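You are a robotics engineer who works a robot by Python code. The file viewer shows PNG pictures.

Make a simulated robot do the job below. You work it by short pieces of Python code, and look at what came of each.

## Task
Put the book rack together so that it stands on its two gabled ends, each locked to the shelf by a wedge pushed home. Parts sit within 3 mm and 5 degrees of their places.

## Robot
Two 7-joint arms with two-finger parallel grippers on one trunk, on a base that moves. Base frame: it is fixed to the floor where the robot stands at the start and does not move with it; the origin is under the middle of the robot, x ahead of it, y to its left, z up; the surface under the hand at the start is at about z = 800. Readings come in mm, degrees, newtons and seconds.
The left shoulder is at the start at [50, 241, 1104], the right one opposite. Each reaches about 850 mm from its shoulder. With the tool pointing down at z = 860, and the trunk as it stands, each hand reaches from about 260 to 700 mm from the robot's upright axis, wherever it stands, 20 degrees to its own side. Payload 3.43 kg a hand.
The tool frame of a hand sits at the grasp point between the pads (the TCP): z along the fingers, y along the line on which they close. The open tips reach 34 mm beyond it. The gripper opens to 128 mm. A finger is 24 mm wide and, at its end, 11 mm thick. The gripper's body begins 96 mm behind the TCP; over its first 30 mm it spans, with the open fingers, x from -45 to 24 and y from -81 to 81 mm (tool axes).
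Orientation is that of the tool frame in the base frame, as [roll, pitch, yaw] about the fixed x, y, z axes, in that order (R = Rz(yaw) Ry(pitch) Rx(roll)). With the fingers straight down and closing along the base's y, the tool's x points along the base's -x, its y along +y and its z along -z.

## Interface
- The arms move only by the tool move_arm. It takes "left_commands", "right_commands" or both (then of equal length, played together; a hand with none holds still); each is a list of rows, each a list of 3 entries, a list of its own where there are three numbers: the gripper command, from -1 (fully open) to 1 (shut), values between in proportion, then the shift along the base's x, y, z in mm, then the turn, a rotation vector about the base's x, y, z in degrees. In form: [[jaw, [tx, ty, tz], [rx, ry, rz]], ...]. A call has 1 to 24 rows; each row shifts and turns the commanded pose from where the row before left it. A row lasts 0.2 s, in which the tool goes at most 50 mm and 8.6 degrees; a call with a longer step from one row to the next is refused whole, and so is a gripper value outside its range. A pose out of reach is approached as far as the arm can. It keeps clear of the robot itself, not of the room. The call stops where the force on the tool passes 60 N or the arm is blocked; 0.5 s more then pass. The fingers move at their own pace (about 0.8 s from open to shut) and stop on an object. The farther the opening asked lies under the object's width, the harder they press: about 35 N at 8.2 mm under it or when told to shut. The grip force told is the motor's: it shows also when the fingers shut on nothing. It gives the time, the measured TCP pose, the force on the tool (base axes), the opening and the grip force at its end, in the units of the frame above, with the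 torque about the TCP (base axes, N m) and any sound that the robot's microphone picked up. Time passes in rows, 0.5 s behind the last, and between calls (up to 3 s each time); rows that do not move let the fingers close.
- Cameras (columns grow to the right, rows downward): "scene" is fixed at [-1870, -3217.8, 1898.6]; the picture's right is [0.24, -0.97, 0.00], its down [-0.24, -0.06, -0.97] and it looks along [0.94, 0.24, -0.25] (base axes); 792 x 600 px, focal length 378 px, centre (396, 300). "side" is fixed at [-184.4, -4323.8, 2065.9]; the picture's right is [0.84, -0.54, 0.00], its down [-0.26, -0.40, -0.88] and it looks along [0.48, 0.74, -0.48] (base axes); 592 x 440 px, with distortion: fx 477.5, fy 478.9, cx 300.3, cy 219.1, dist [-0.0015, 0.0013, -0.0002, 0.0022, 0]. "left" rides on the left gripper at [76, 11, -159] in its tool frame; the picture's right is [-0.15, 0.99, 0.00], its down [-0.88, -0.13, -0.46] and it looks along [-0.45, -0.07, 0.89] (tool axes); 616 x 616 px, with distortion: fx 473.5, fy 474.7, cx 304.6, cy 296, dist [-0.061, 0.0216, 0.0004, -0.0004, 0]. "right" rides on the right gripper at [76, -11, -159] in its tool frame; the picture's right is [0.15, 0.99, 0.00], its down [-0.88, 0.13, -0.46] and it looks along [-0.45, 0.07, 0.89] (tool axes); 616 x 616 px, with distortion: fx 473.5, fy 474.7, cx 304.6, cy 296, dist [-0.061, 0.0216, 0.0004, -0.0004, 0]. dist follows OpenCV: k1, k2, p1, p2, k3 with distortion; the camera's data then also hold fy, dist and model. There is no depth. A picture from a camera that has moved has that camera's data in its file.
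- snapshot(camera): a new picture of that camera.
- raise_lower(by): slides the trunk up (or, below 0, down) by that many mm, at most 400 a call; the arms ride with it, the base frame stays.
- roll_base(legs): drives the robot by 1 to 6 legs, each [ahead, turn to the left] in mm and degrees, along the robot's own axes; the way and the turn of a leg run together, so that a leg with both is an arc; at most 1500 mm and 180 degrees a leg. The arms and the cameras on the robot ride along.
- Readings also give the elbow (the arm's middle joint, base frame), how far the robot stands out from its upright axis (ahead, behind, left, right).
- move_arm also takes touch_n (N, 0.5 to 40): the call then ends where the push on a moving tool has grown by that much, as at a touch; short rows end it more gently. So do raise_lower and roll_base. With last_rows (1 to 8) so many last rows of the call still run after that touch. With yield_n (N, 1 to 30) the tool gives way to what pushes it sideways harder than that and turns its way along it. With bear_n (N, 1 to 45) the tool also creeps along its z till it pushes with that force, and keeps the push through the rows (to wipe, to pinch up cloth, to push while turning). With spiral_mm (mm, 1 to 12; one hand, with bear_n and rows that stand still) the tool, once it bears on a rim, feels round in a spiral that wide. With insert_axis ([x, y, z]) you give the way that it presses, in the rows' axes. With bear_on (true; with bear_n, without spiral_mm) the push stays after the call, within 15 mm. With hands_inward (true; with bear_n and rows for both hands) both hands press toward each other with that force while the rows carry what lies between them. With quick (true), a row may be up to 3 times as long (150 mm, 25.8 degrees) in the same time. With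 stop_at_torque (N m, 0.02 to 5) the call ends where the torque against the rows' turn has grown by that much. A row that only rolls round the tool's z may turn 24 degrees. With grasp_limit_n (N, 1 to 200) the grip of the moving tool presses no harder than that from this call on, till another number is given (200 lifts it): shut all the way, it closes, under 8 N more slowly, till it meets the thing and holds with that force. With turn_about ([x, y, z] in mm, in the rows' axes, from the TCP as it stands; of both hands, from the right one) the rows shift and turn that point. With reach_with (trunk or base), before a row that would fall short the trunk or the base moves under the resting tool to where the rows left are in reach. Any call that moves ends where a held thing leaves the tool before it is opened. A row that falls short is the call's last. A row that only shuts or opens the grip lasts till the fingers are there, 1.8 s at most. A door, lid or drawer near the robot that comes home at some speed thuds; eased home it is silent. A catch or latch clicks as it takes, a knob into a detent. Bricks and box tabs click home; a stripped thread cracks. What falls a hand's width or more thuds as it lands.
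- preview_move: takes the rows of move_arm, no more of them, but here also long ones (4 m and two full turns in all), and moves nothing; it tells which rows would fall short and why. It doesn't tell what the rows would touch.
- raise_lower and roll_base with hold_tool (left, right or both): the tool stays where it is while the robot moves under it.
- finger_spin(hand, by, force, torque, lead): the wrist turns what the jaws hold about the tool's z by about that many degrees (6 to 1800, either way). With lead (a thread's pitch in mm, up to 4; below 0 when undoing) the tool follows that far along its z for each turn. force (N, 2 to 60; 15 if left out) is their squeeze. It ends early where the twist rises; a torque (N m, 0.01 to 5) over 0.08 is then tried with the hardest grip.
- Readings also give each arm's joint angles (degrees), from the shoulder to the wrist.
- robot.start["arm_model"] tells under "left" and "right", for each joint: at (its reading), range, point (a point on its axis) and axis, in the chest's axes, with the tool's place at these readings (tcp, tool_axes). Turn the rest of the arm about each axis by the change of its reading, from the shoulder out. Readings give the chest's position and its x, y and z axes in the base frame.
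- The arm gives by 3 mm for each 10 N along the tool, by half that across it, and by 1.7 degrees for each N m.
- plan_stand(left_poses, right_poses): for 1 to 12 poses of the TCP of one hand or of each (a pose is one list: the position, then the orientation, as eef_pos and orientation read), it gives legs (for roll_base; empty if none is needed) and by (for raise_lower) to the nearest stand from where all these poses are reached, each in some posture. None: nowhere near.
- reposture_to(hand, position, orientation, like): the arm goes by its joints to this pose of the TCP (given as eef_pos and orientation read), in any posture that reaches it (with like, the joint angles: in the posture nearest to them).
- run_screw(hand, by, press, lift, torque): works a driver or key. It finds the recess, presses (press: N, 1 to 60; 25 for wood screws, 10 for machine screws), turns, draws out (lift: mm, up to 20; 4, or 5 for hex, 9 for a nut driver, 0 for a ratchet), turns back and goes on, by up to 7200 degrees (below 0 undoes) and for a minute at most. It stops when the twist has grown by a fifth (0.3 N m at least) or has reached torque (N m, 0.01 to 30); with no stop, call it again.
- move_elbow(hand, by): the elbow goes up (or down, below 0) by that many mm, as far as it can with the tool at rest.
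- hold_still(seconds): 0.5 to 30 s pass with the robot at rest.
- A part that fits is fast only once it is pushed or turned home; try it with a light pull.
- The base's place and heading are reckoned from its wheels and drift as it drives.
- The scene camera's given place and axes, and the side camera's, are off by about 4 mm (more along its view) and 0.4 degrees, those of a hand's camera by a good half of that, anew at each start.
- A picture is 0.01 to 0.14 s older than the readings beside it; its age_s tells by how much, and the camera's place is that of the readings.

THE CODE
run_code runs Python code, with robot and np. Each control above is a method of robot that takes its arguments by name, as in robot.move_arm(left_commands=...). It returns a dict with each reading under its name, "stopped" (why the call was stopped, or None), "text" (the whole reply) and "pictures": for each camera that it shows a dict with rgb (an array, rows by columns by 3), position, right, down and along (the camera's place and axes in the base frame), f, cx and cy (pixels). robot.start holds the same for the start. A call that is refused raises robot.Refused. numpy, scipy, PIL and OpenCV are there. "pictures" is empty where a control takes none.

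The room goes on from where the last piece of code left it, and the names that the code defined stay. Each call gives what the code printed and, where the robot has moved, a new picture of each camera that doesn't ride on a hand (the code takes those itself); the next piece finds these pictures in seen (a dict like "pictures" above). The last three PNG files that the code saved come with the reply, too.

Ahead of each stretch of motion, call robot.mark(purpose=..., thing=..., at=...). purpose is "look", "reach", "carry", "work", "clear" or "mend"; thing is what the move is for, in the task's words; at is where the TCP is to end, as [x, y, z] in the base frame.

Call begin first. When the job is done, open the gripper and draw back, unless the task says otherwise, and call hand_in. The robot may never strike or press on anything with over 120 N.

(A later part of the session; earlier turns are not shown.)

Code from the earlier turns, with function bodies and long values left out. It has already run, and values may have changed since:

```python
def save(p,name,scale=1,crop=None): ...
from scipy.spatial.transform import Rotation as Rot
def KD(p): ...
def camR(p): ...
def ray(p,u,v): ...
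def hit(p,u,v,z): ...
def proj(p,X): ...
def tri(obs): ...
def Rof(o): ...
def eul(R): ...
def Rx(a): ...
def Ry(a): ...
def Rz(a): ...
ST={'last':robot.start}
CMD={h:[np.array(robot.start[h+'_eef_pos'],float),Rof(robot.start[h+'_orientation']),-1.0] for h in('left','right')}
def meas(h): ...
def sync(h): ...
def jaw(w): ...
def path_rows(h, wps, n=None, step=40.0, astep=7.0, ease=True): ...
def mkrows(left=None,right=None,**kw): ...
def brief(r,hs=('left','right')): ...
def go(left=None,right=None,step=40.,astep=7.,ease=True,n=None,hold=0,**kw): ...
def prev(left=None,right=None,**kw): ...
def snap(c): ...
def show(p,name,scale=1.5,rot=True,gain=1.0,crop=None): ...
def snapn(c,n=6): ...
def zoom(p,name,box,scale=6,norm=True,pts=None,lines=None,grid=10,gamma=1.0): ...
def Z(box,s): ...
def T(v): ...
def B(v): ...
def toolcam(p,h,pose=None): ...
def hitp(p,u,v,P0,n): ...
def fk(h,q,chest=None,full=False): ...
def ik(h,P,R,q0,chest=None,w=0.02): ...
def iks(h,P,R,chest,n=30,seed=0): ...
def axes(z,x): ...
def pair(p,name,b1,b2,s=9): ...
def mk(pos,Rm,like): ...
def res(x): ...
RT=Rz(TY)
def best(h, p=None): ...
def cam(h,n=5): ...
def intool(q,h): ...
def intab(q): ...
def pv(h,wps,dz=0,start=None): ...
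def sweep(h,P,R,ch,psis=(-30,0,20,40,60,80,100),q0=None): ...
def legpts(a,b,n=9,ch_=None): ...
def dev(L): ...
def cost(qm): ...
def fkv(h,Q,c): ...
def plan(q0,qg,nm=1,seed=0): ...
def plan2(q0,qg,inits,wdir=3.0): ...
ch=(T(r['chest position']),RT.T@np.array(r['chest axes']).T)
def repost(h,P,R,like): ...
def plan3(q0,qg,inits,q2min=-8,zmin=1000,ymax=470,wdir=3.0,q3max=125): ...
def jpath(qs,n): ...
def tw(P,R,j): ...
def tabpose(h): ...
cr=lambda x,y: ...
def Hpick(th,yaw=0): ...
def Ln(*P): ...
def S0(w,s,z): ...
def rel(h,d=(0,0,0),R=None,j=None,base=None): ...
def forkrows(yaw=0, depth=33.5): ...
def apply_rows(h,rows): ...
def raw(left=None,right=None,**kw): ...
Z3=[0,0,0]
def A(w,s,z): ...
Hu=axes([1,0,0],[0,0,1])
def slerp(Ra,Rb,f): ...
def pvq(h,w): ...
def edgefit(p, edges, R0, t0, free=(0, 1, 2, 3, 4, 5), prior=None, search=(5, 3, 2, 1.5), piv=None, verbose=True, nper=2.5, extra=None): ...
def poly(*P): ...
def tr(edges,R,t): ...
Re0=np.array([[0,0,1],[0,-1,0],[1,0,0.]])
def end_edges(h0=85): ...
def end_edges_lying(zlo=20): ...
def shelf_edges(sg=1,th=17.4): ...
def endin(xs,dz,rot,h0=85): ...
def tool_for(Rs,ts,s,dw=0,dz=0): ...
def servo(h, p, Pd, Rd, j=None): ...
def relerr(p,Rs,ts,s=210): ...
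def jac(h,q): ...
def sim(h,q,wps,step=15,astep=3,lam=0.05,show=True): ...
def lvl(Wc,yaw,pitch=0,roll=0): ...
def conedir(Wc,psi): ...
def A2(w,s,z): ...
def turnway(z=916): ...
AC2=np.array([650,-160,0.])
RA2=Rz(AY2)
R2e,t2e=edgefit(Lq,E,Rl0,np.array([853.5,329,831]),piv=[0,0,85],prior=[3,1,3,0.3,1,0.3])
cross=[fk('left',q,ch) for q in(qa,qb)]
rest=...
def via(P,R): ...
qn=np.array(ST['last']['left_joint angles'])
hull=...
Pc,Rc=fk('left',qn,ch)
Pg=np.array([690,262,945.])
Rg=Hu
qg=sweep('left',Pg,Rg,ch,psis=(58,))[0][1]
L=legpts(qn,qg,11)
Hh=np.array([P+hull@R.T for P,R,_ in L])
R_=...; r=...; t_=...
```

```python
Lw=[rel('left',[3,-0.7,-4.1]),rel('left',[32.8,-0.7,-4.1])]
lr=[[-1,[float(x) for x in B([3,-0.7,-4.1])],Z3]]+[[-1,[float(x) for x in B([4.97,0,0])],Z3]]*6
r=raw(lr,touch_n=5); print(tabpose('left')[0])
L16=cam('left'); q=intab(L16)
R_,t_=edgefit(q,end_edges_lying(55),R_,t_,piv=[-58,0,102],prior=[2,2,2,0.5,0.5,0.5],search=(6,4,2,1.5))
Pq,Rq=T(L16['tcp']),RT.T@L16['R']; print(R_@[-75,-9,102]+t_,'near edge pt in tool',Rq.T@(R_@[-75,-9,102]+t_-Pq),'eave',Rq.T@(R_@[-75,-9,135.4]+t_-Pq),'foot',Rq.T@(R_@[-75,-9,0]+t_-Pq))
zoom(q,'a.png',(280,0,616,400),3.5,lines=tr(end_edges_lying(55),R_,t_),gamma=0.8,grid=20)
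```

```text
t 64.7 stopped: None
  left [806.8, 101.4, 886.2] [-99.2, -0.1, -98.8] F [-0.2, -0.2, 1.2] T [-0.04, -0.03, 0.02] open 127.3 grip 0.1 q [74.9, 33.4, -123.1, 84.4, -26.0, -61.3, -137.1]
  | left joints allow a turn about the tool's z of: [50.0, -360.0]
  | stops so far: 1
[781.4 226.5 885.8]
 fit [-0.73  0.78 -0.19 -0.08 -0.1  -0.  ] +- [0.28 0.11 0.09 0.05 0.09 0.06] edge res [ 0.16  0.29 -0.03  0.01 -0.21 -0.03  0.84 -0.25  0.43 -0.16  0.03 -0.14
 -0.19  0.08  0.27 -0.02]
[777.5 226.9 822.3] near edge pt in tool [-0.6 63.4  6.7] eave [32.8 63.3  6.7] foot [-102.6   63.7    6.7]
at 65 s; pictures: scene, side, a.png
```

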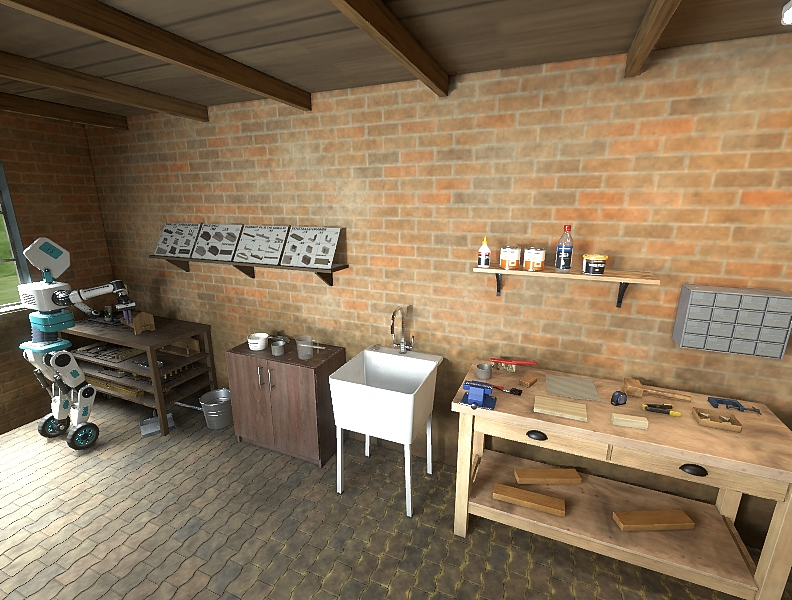

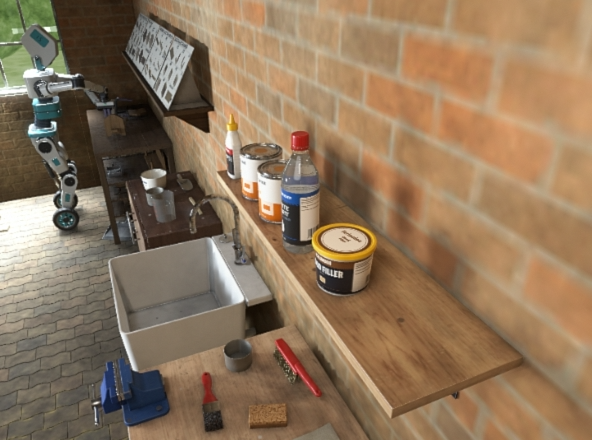

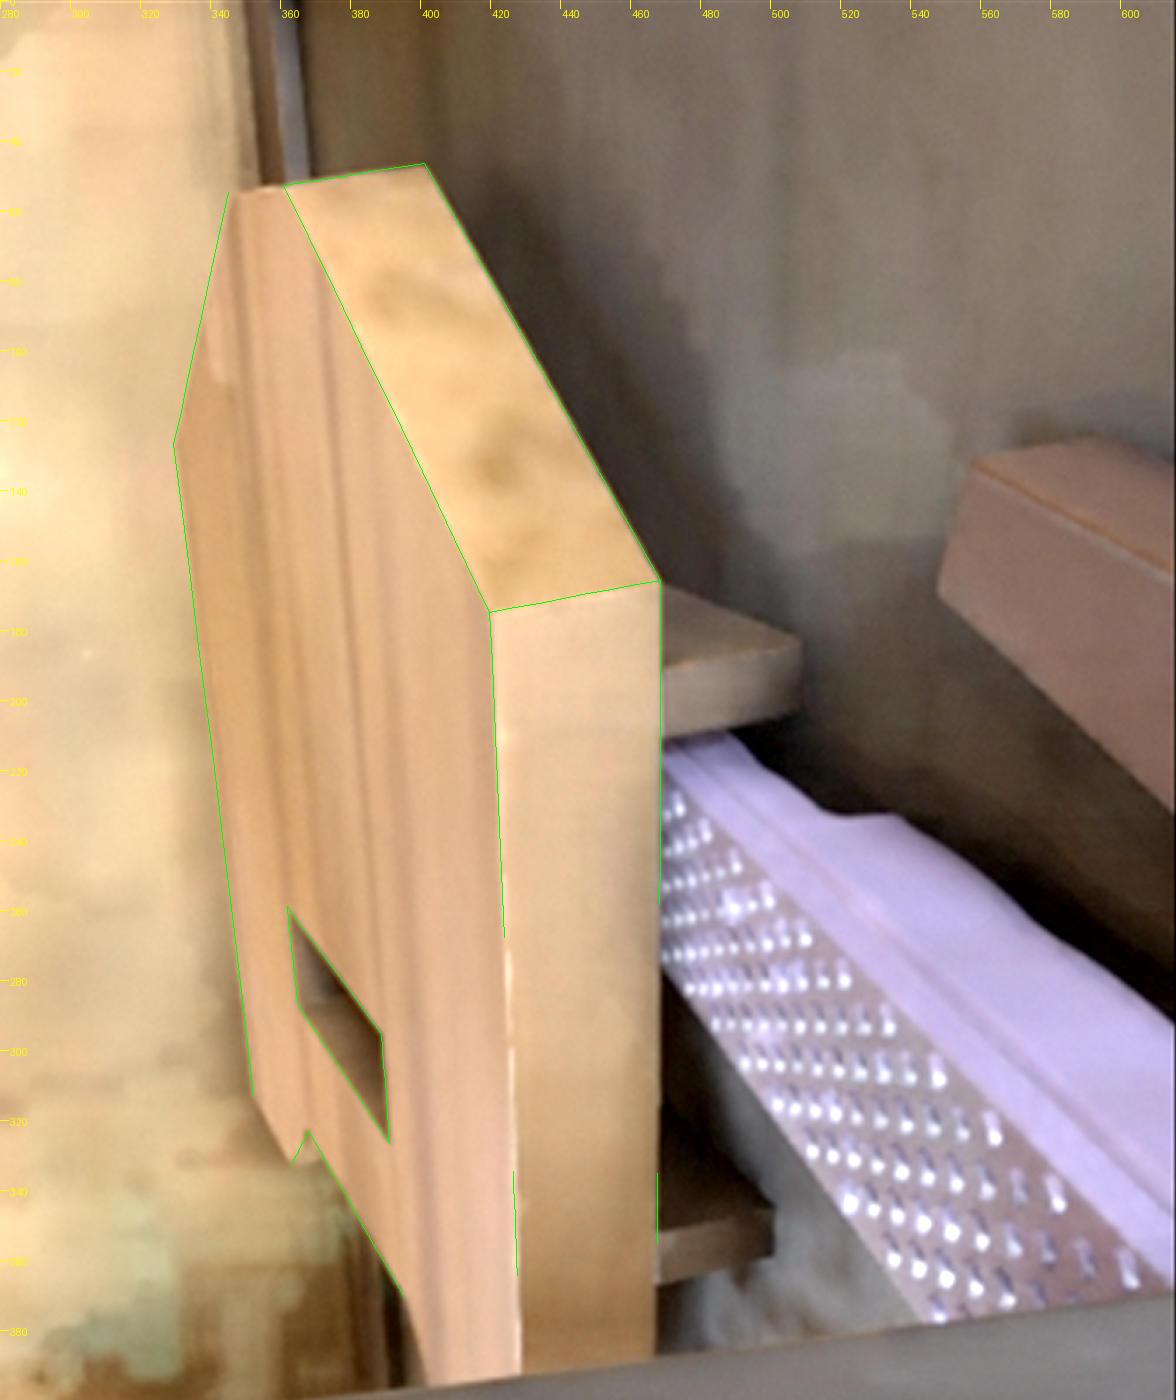

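```python
def forkrows(th0=9,depth=27.3):
    def pose(f):
        ph=np.radians(18.5*f); th=np.radians(th0+(17.5-th0)*f); w=128-110*f
        N=np.array([-150*np.cos(ph),0,150*np.sin(ph)]); z=np.array([np.cos(th),0,-np.sin(th)]); y=np.array([-np.sin(th),0,-np.cos(th)])
        return N-(34-depth)*z-w/2*y,np.degrees(th)
    rows=[];P0,t0=pose(0)
    for k in range(1,13):
        w=max(128-11*k,0) if k<10 else 0
        f=np.clip((k-2)/10,0,1); P,t=pose(f)
        rows.append([jaw(w),[float(x) for x in B(P-P0)],[float(x) for x in B([0,t-t0,0])]]); P0,t0=P,t
    return rows
r=raw(forkrows()+[[1,Z3,Z3]]); print(tabpose('left')[0])
L17=cam('left'); q=intool(L17,'left')
te2=np.array([-102.6,0,81.7])
def end_edges2():
    return poly([-75,9,135.4],[-14,9,175.6],[-14,-9,175.6],[-75,-9,135.4],[-75,9,135.4])+poly([-75,9,135.4],[-75,9,116])+poly([-75,-9,135.4],[-75,-9,118])+poly([-75,9,84],[-75,9,58])
R_,t_=edgefit(q,end_edges2(),Re0,te2,piv=[-61,0,102],prior=[5,0.7,3,0.7,3,0.7])
for dz in(0,3): edgefit(q,end_edges2(),Re0,te2+[0,0,dz],free=(1,2,3,4,5),piv=[-61,0,102],prior=[5,0.7,3,0.7,3,0.7])
zoom(q,'a.png',(120,0,616,420),3,lines=tr(end_edges2(),R_,t_),gamma=0.8,grid=20)
```

```text
t 68.4 stopped: None
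  left [808.2, 102.2, 880.2] [-108.1, 0.1, -99.0] F [0.5, 0.4, 0.4] T [0.0, 0.25, -0.02] open 17.4 grip 35.1 q [79.3, 34.6, -123.3, 87.2, -14.3, -54.6, -144.2]
  | left joints allow a turn about the tool's z of: [40.0, -350.0]
  | stops so far: 1
[782.5 227.1 880.1]
 fit [ 5.16  0.11 -1.27  0.04 -0.87 -0.06] +- [0.96 0.13 0.19 0.15 0.26 0.2 ] edge res [-0.13 -0.1  -0.08 -0.08  0.05  0.06  0.12]
 fit [-0.43 -0.38 -0.41  0.27 -0.33] +- [0.09 0.09 0.15 0.15 0.22] edge res [-0.62  0.06 -0.47  0.05  0.79 -0.5   0.13]
 fit [-0.11 -0.9  -0.13 -0.39 -0.16] +- [0.09 0.09 0.14 0.15 0.2 ] edge res [-0.34 -0.02 -0.25 -0.03  0.38 -0.22  0.15]
at 68 s; pictures: scene, side, a.png
```

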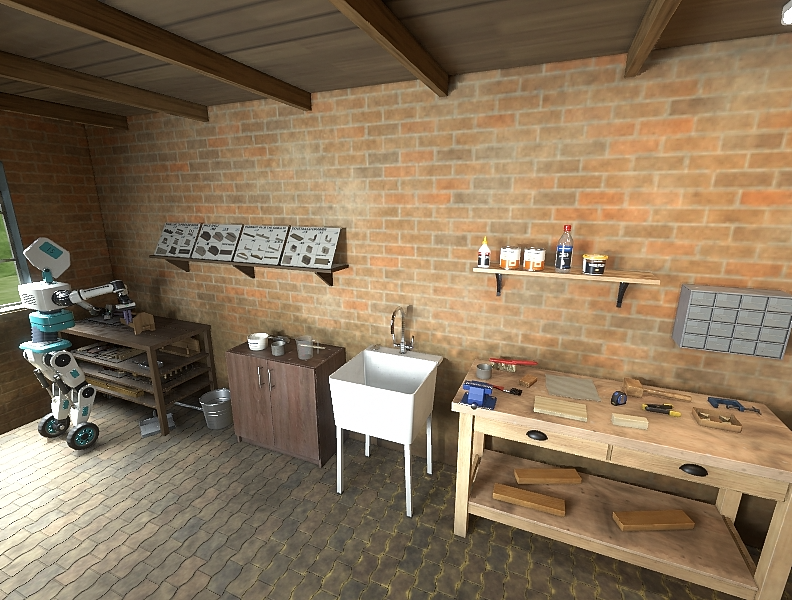

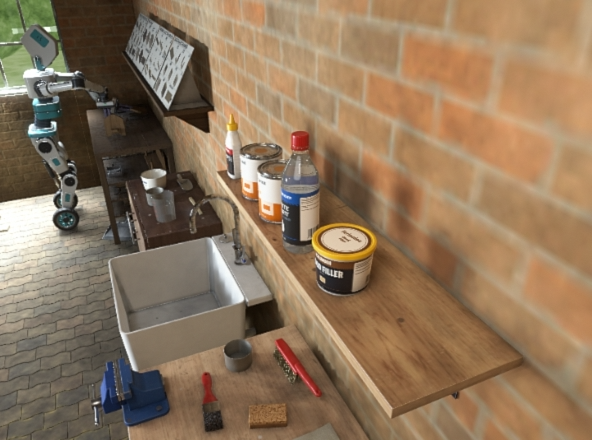

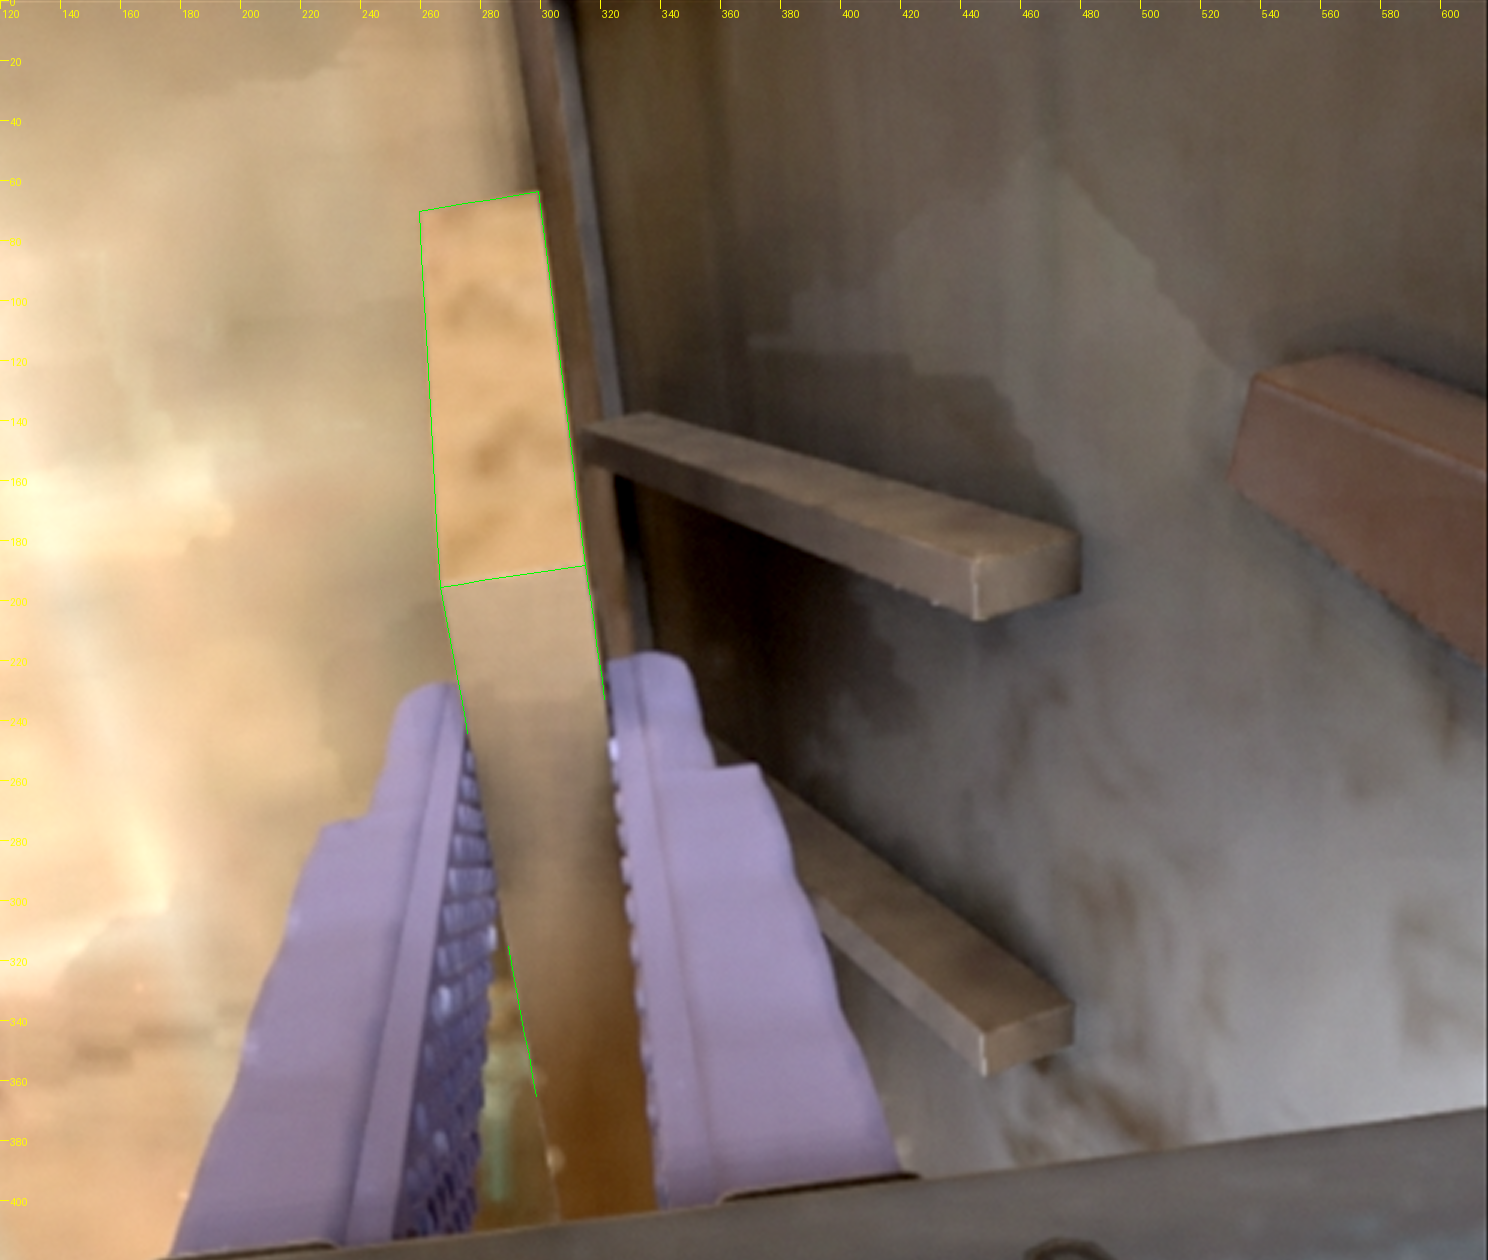

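```python
CMD['left'][0],CMD['left'][1]=best('left'); Pn,Rn=tabpose('left')
Lt_=[(Pn+[-8,0,42],Hpick(11)),([730,200,965],slerp(Hpick(0),RA2@Hu,0.3)),([660,150,965],slerp(Hpick(0),RA2@Hu,0.85)),(A2(-84.7,258,940),RA2@Hu)]
print(pvq('left',Lt_+[(A2(-84.7,225,920),RA2@Hu),(A2(-84.7,159,920),RA2@Hu),(A2(-84.7,159,903),RA2@Hu),(A2(-135,165,910),RA2@Hu)]))
_=sim('left',ST['last']['left_joint angles'],Lt_+[(A2(-84.7,159,903),RA2@Hu),(A2(-135,165,910),RA2@Hu)])
robot.mark(purpose='carry',thing='second gabled end onto the free tenon',at=[float(x) for x in B(A2(-84.7,159,920))])
r=go([tw(P,R,1) for P,R in Lt_],step=30,astep=6.5,hold=1); print(T(r['left_elbow']),RA2.T@(tabpose('left')[0]-AC2))
L18=cam('left'); q=intool(L18,'left')
R_,t_=edgefit(q,end_edges2(),Re0,te2,piv=[-61,0,102],prior=[5,0.7,3,0.7,3,0.7])
for dz in(0,3): edgefit(q,end_edges2(),Re0,te2+[0,0,dz],free=(1,2,3,4,5),piv=[-61,0,102],prior=[5,0.7,3,0.7,3,0.7])
zoom(L18,'a.png',(200,40,616,420),3.4,gamma=0.8,grid=20)
```

```text
every row is in reach
    [  81.   38. -123.   93.  -20.  -61. -143.] elbow [ 413.  426. 1152.]
    [  75.   43. -115.  105.  -33.  -69. -121.] elbow [ 392.  448. 1132.]
    [  63.   46. -106.  116.  -42.  -70.  -81.] elbow [ 363.  460. 1092.]
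    [  54.   40. -106.  116.  -49.  -76.  -70.] elbow [ 362.  436. 1053.]
    [  48.   22. -106.  103.  -49.  -83.  -74.] elbow [ 379.  346. 1001.]
    [  46.   25. -109.  112.  -53.  -89.  -77.] elbow [364. 364. 996.]
t 72.1 stopped: None
  left [631.4, 11.1, 940.6] [-176.8, -89.6, -23.6] F [0.1, 0.1, -2.1] T [0.1, 0.2, 0.03] open 17.4 grip 35.3 q [54.3, 40.0, -105.6, 115.2, -48.4, -76.4, -70.0]
  | left joints allow a turn about the tool's z of: [130.0, -310.0]
  | stops so far: 1
[ 361.9  436.2 1057.2] [-82.4 258.5 940.1]
 fit [-6.28 -1.1   1.27 -0.12  2.09  0.41] +- [0.88 0.11 0.17 0.12 0.22 0.18] edge res [ 0.01  0.06  0.11 -0.03 -0.    0.08 -0.03]
 fit [-0.5   0.16  0.29  0.78  0.5 ] +- [0.06 0.08 0.11 0.13 0.22] edge res [ 0.72 -0.1   0.7  -0.01 -0.82  1.06  0.01]
 fit [-0.21 -0.36  0.47  0.15  0.54] +- [0.06 0.08 0.12 0.13 0.25] edge res [ 1.03 -0.16  0.96 -0.05 -1.17  1.47 -0.02]
at 72 s; pictures: scene, side, a.png
```

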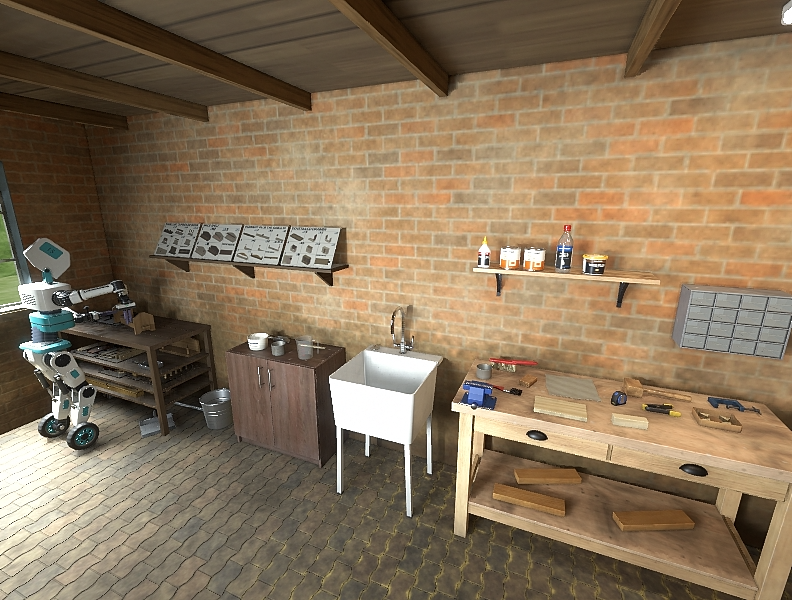

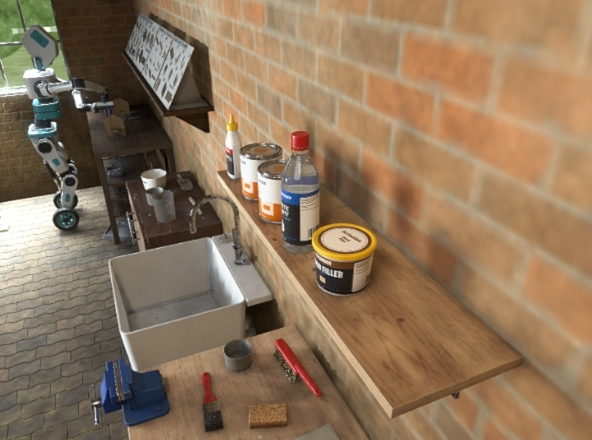

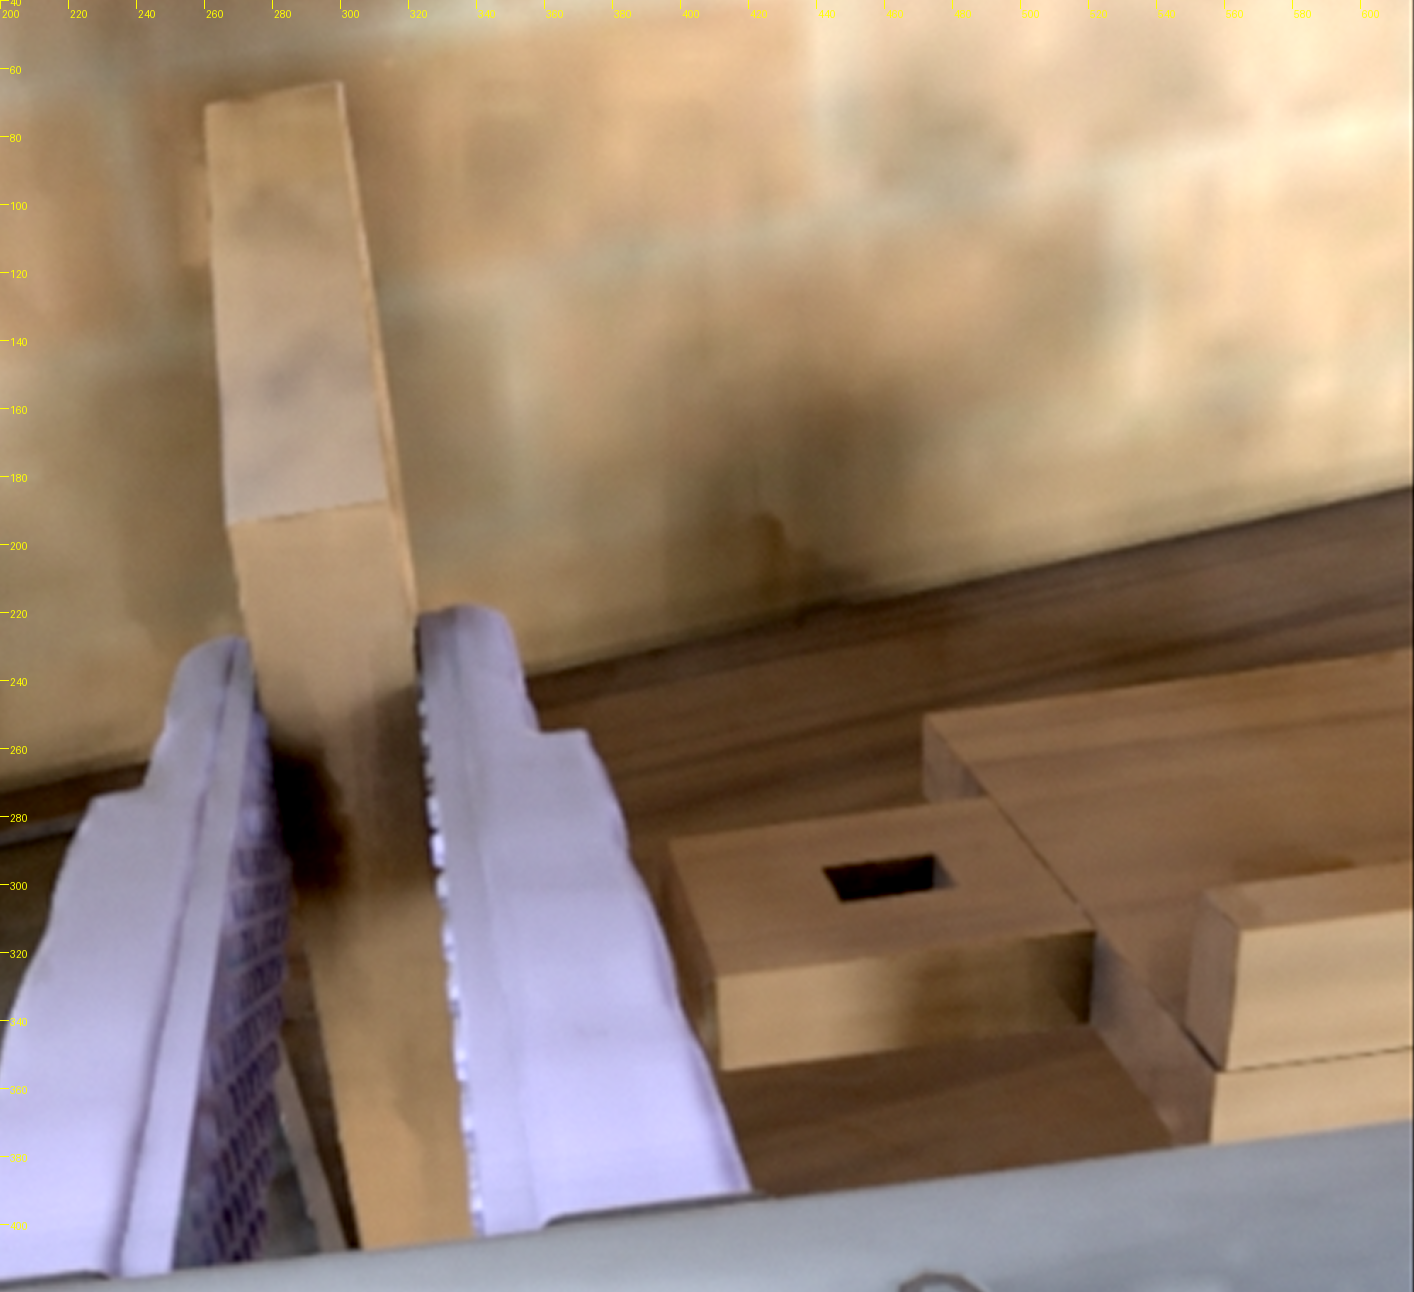

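```python
def shelf_edges_near(smax=206):
    t0=-0.3;t1=-17.7
    E=poly([-25,152,t0],[-25,smax,t0])+poly([25,152,t0],[25,smax,t0])+poly([-25,152,t1],[-25,smax,t1])+poly([-25,150,0],[-25,150,-18])
    E+=poly([-6.4,166,t0],[-6.4,186,t0],[6.4,186,t0],[6.4,166,t0],[-6.4,166,t0])
    E+=poly([25,150,0],[65,150,0],[65,70,0])+poly([65,150,0],[65,150,-14])+poly([-25,150,-18],[-52,150,-18])+poly([-65,149,22],[-65,125,22])+poly([-53,149,22],[-53,125,22])+poly([-65,149,0],[-65,125,0])+poly([-65,149,0],[-65,149,22])
    return E
Lq=intab(L18); E=shelf_edges_near()
Rs,ts=edgefit(Lq,E,RA2@Rx(0.7)@Ry(0.7),A2(0,0,877.5),piv=[0,180,0],search=(7,4,2,1.5)); print(RA2.T@(Rs@[0,210,-9]+ts-AC2),np.degrees(Rot.from_matrix(RA2.T@Rs).as_rotvec()))
zoom(Lq,'a.png',(380,220,616,390),6,lines=tr(E,Rs,ts),gamma=0.8)
dR=Ry(0.25); piv=np.array([-61,0,102]); Re,te=Re0@dR, te2+Re0@(np.array([2.3,0,-0.5])+piv-dR@piv); print(Re@[0,0,54.7]+te)
```

```text
fit [ 2.2  -1.23 -3.45 -0.68 -0.52  0.43] +- [0.6  0.24 0.35 0.11 0.08 0.11] edge res [-0.15 -0.03  0.77 -0.63 -0.15 -0.02  0.02 -0.36 -0.54 -0.04  0.3  -0.11
 -0.06 -0.28  0.52 -0.45]
[  1.9 208.8 867.2] [0.  0.2 0.4]
[-48.7   0.   83.8]
at 72 s; pictures: a.png
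```

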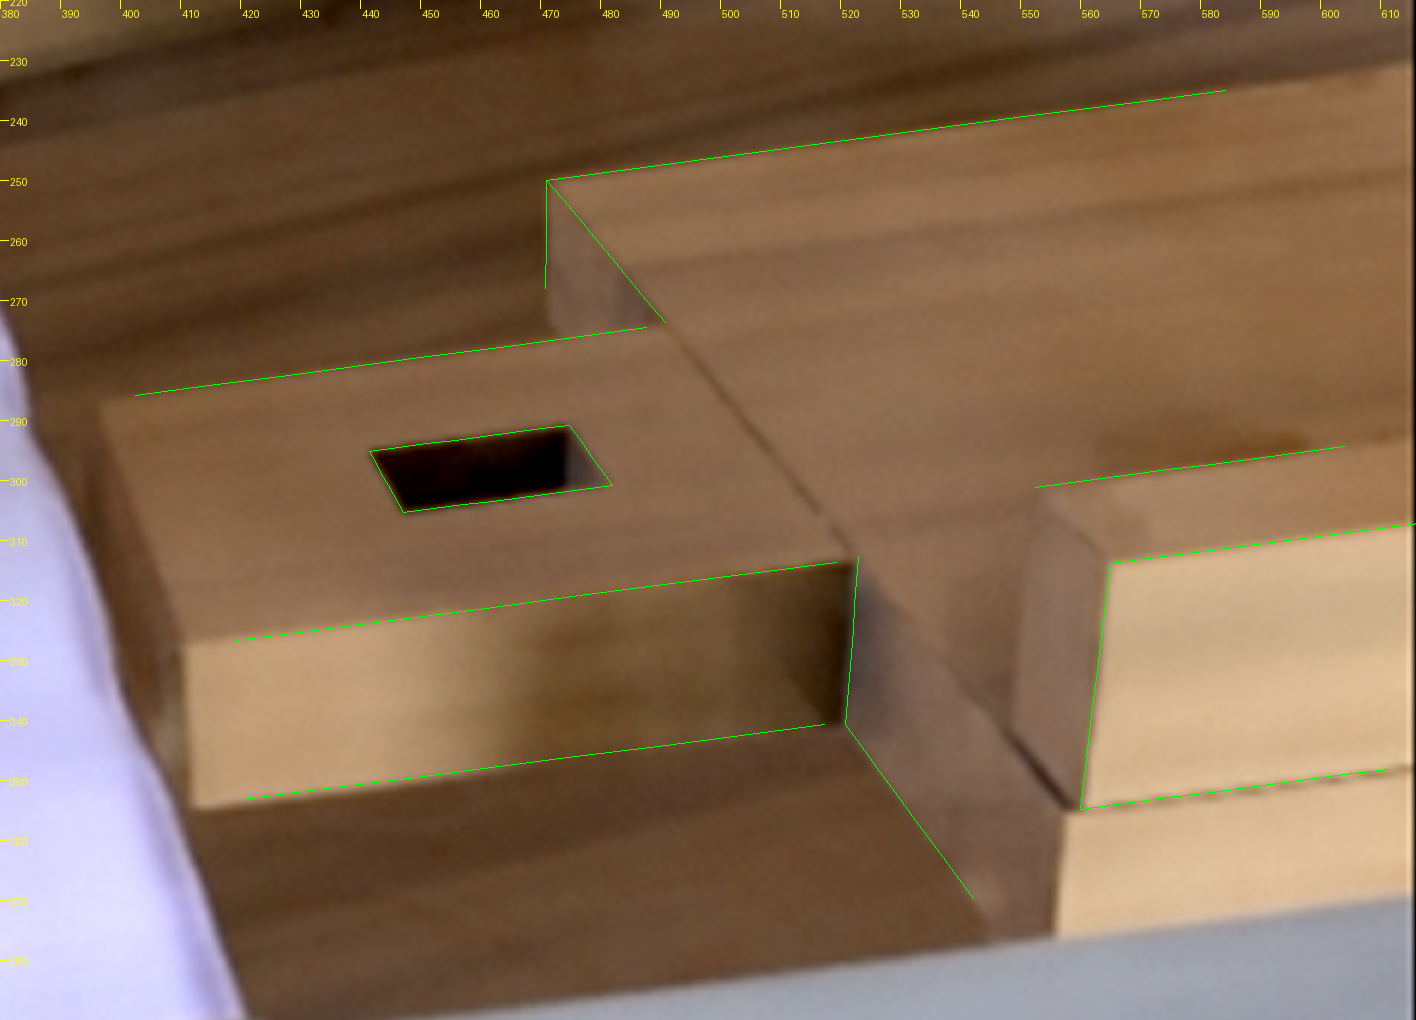

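```python
Pd,Rd=tool_for(Rs,ts,225); Pm,_=tool_for(Rs,ts,235,0,5); print(RA2.T@(Pd-AC2))
r=go([servo('left',L18,Pm,Rd),servo('left',L18,Pd,Rd)],step=14,hold=1)
L19=cam('left'); Lq=intab(L19); E=shelf_edges_near(182)+poly([-65,150,0],[-65,150,-18],[-65,125,-18])
Rs2,ts2=edgefit(Lq,E,Rs,ts,piv=[0,180,0],prior=[3,3,3,0.5,0.5,0.5],search=(6,4,2,1.5)); print(RA2.T@(Rs2@[0,210,-9]+ts2-AC2)); relerr(L19,Rs2,ts2)
zoom(Lq,'a.png',(240,160,600,400),4,lines=tr(E,Rs2,ts2),gamma=0.8)
```

```text
[-82.1 223.1 915.8]
t 73.4 stopped: None
  left [617.2, -19.5, 915.2] [71.5, -89.7, 87.7] F [0.3, 0.9, -3.1] T [0.08, 0.23, -0.01] open 17.4 grip 35.1 q [50.6, 33.2, -105.6, 109.8, -50.6, -78.6, -70.0]
  | left joints allow a turn about the tool's z of: [130.0, -280.0]
  | stops so far: 1
 fit [-1.28  1.22  0.8   0.09 -0.03 -0.08] +- [0.43 0.14 0.22 0.11 0.07 0.1 ] edge res [-0.13  0.05  0.3  -0.34 -0.17  0.46 -0.05 -0.05 -0.52 -0.08  0.62  0.08
 -0.28 -0.28  0.81 -0.12  0.16 -0.14]
[  0.7 210.  868.1]
 tenon in end frame (w,s,z-54.7): [  1.4 -13.8   0.5] turn [ 0.4 -0.   0.2]
at 73 s; pictures: scene, side, a.png
```

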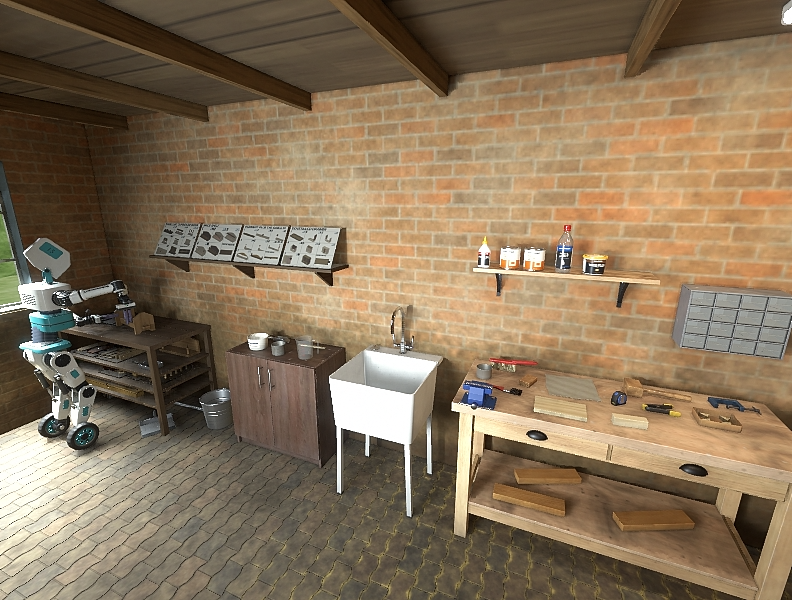

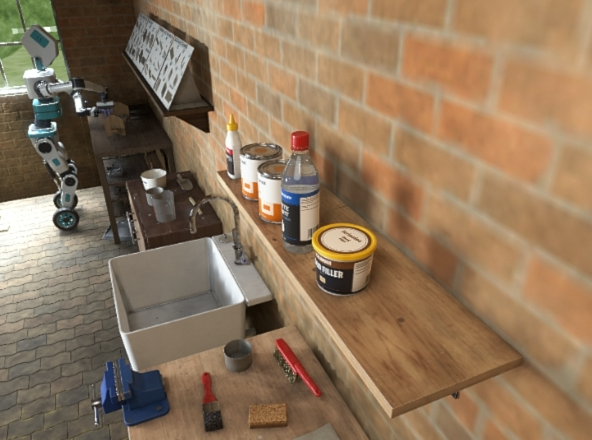

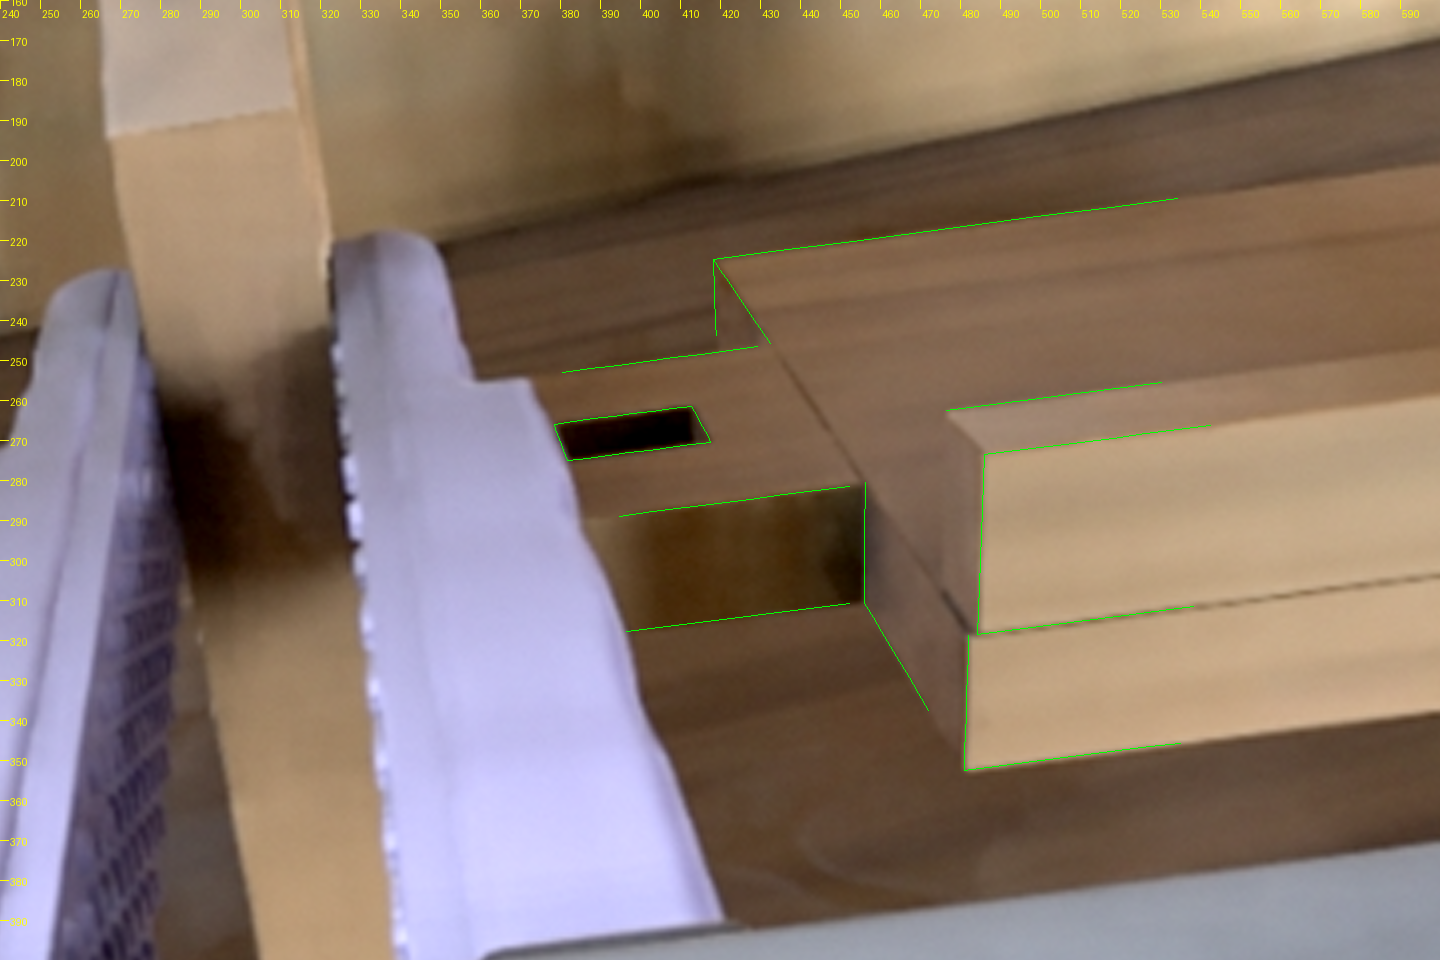

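```python
w0=servo('left',L19,*tool_for(Rs2,ts2,222,-0.5,-0.1)); es2=Rs2[:,1]
lr=path_rows('left',[w0],n=1)+[[1,[float(x) for x in B(-es2*d)],Z3] for d in [2.5]*4+[5]*10+[2,2]]
r=raw(lr,touch_n=5); brief(r,('right',)); print(RA2.T@(tabpose('left')[0]-AC2),RA2.T@(tabpose('right')[0]-AC2))
L20=cam('left'); zoom(L20,'a.png',(180,100,616,420),3.3,gamma=0.8,grid=20)
```

```text
t 77.2 stopped: None
  left [596.1, -81.3, 916.3] [-72.3, -89.6, -128.2] F [-0.6, 3.3, -2.2] T [0.2, 0.17, 0.05] open 17.4 grip 34.8 q [48.4, 21.7, -104.4, 105.1, -48.6, -83.4, -75.8]
  | left joints allow a turn about the tool's z of: [130.0, -270.0]
  | stops so far: 1
t 77.2 stopped: None
  right [556.2, -257.5, 913.9] [-179.9, -0.3, -111.0] F [-0.3, -2.0, -8.9] T [0.31, 0.4, -0.11] open 11.8 grip 35.1 q [103.9, 34.3, -119.0, 96.9, -80.7, 68.3, 159.9]
  | left joints allow a turn about the tool's z of: [130.0, -270.0]
  | stops so far: 1
[-82.6 158.4 916.1] [-56.6 -20.1 913.6]
at 77 s; pictures: scene, side, a.png
```

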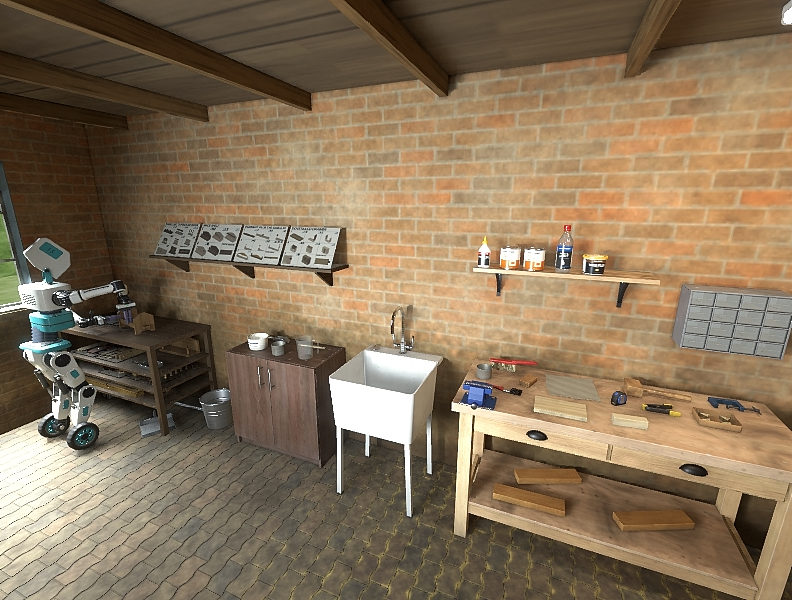

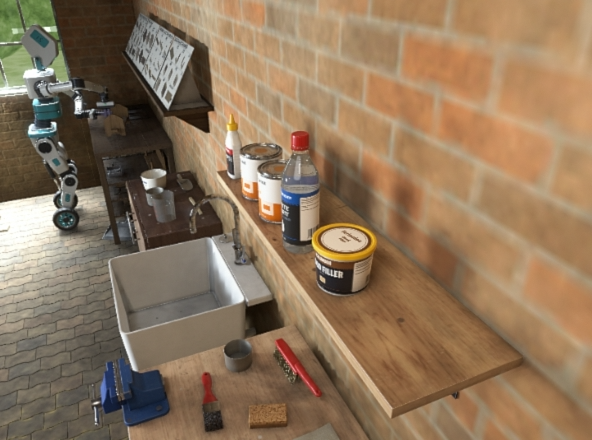

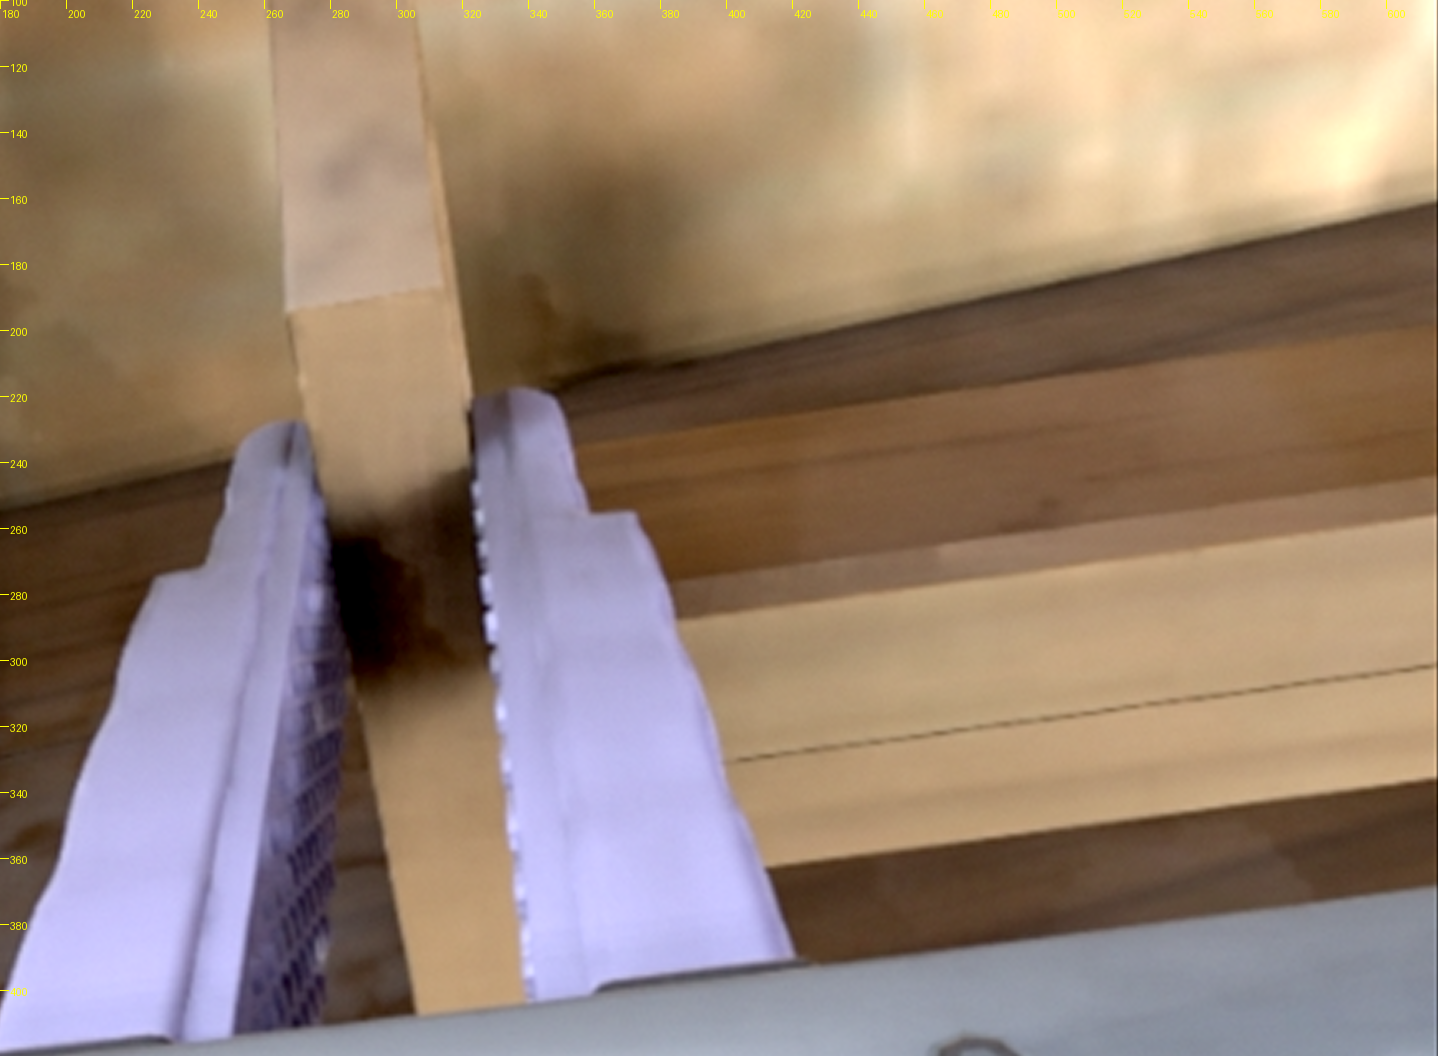

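```python
robot.mark(purpose='carry',thing='book rack down onto its two ends',at=[float(x) for x in CMD['right'][0]+[0,0,-15]])
ds=[3,3,3,2,1.5,1.5,1.2,1.2,1.0]
r=raw([[1,[0,0,-d*0.94],Z3] for d in ds],[[1,[0,0,-d],Z3] for d in ds],touch_n=6); print(RA2.T@(tabpose('left')[0]-AC2),RA2.T@(tabpose('right')[0]-AC2))
```

```text
t 80.0 stopped: stopped in row 9 (left hand): the force on the tool changed by as much as was asked; the commanded pose now lies on the row's line, as far along as the tool got
  left [595.9, -84.0, 902.6] [-37.1, -89.6, -163.5] F [0.2, 3.2, 1.2] T [0.18, 0.2, 0.01] open 17.4 grip 35.1 q [47.9, 20.9, -105.8, 102.3, -49.7, -83.4, -73.2]
  right [554.5, -258.3, 899.4] [-179.4, -0.3, -111.0] F [-0.5, -2.6, -8.0] T [0.22, 0.32, -0.05] open 11.8 grip 35.2 q [102.4, 34.1, -119.8, 97.0, -82.6, 66.5, 161.0]
  | left joints allow a turn about the tool's z of: [130.0, -260.0]
  | right joints allow a turn about the tool's z of: [10.0, -330.0]
  | stops so far: 1
  | stopped in row 9 (left hand): the force on the tool changed by as much as was asked; the commanded pose now lies on the row's line, as far along as the tool got
[-83.2 157.  902.8] [-58.5 -21.3 899.4]
at 80 s; pictures: scene, side
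```

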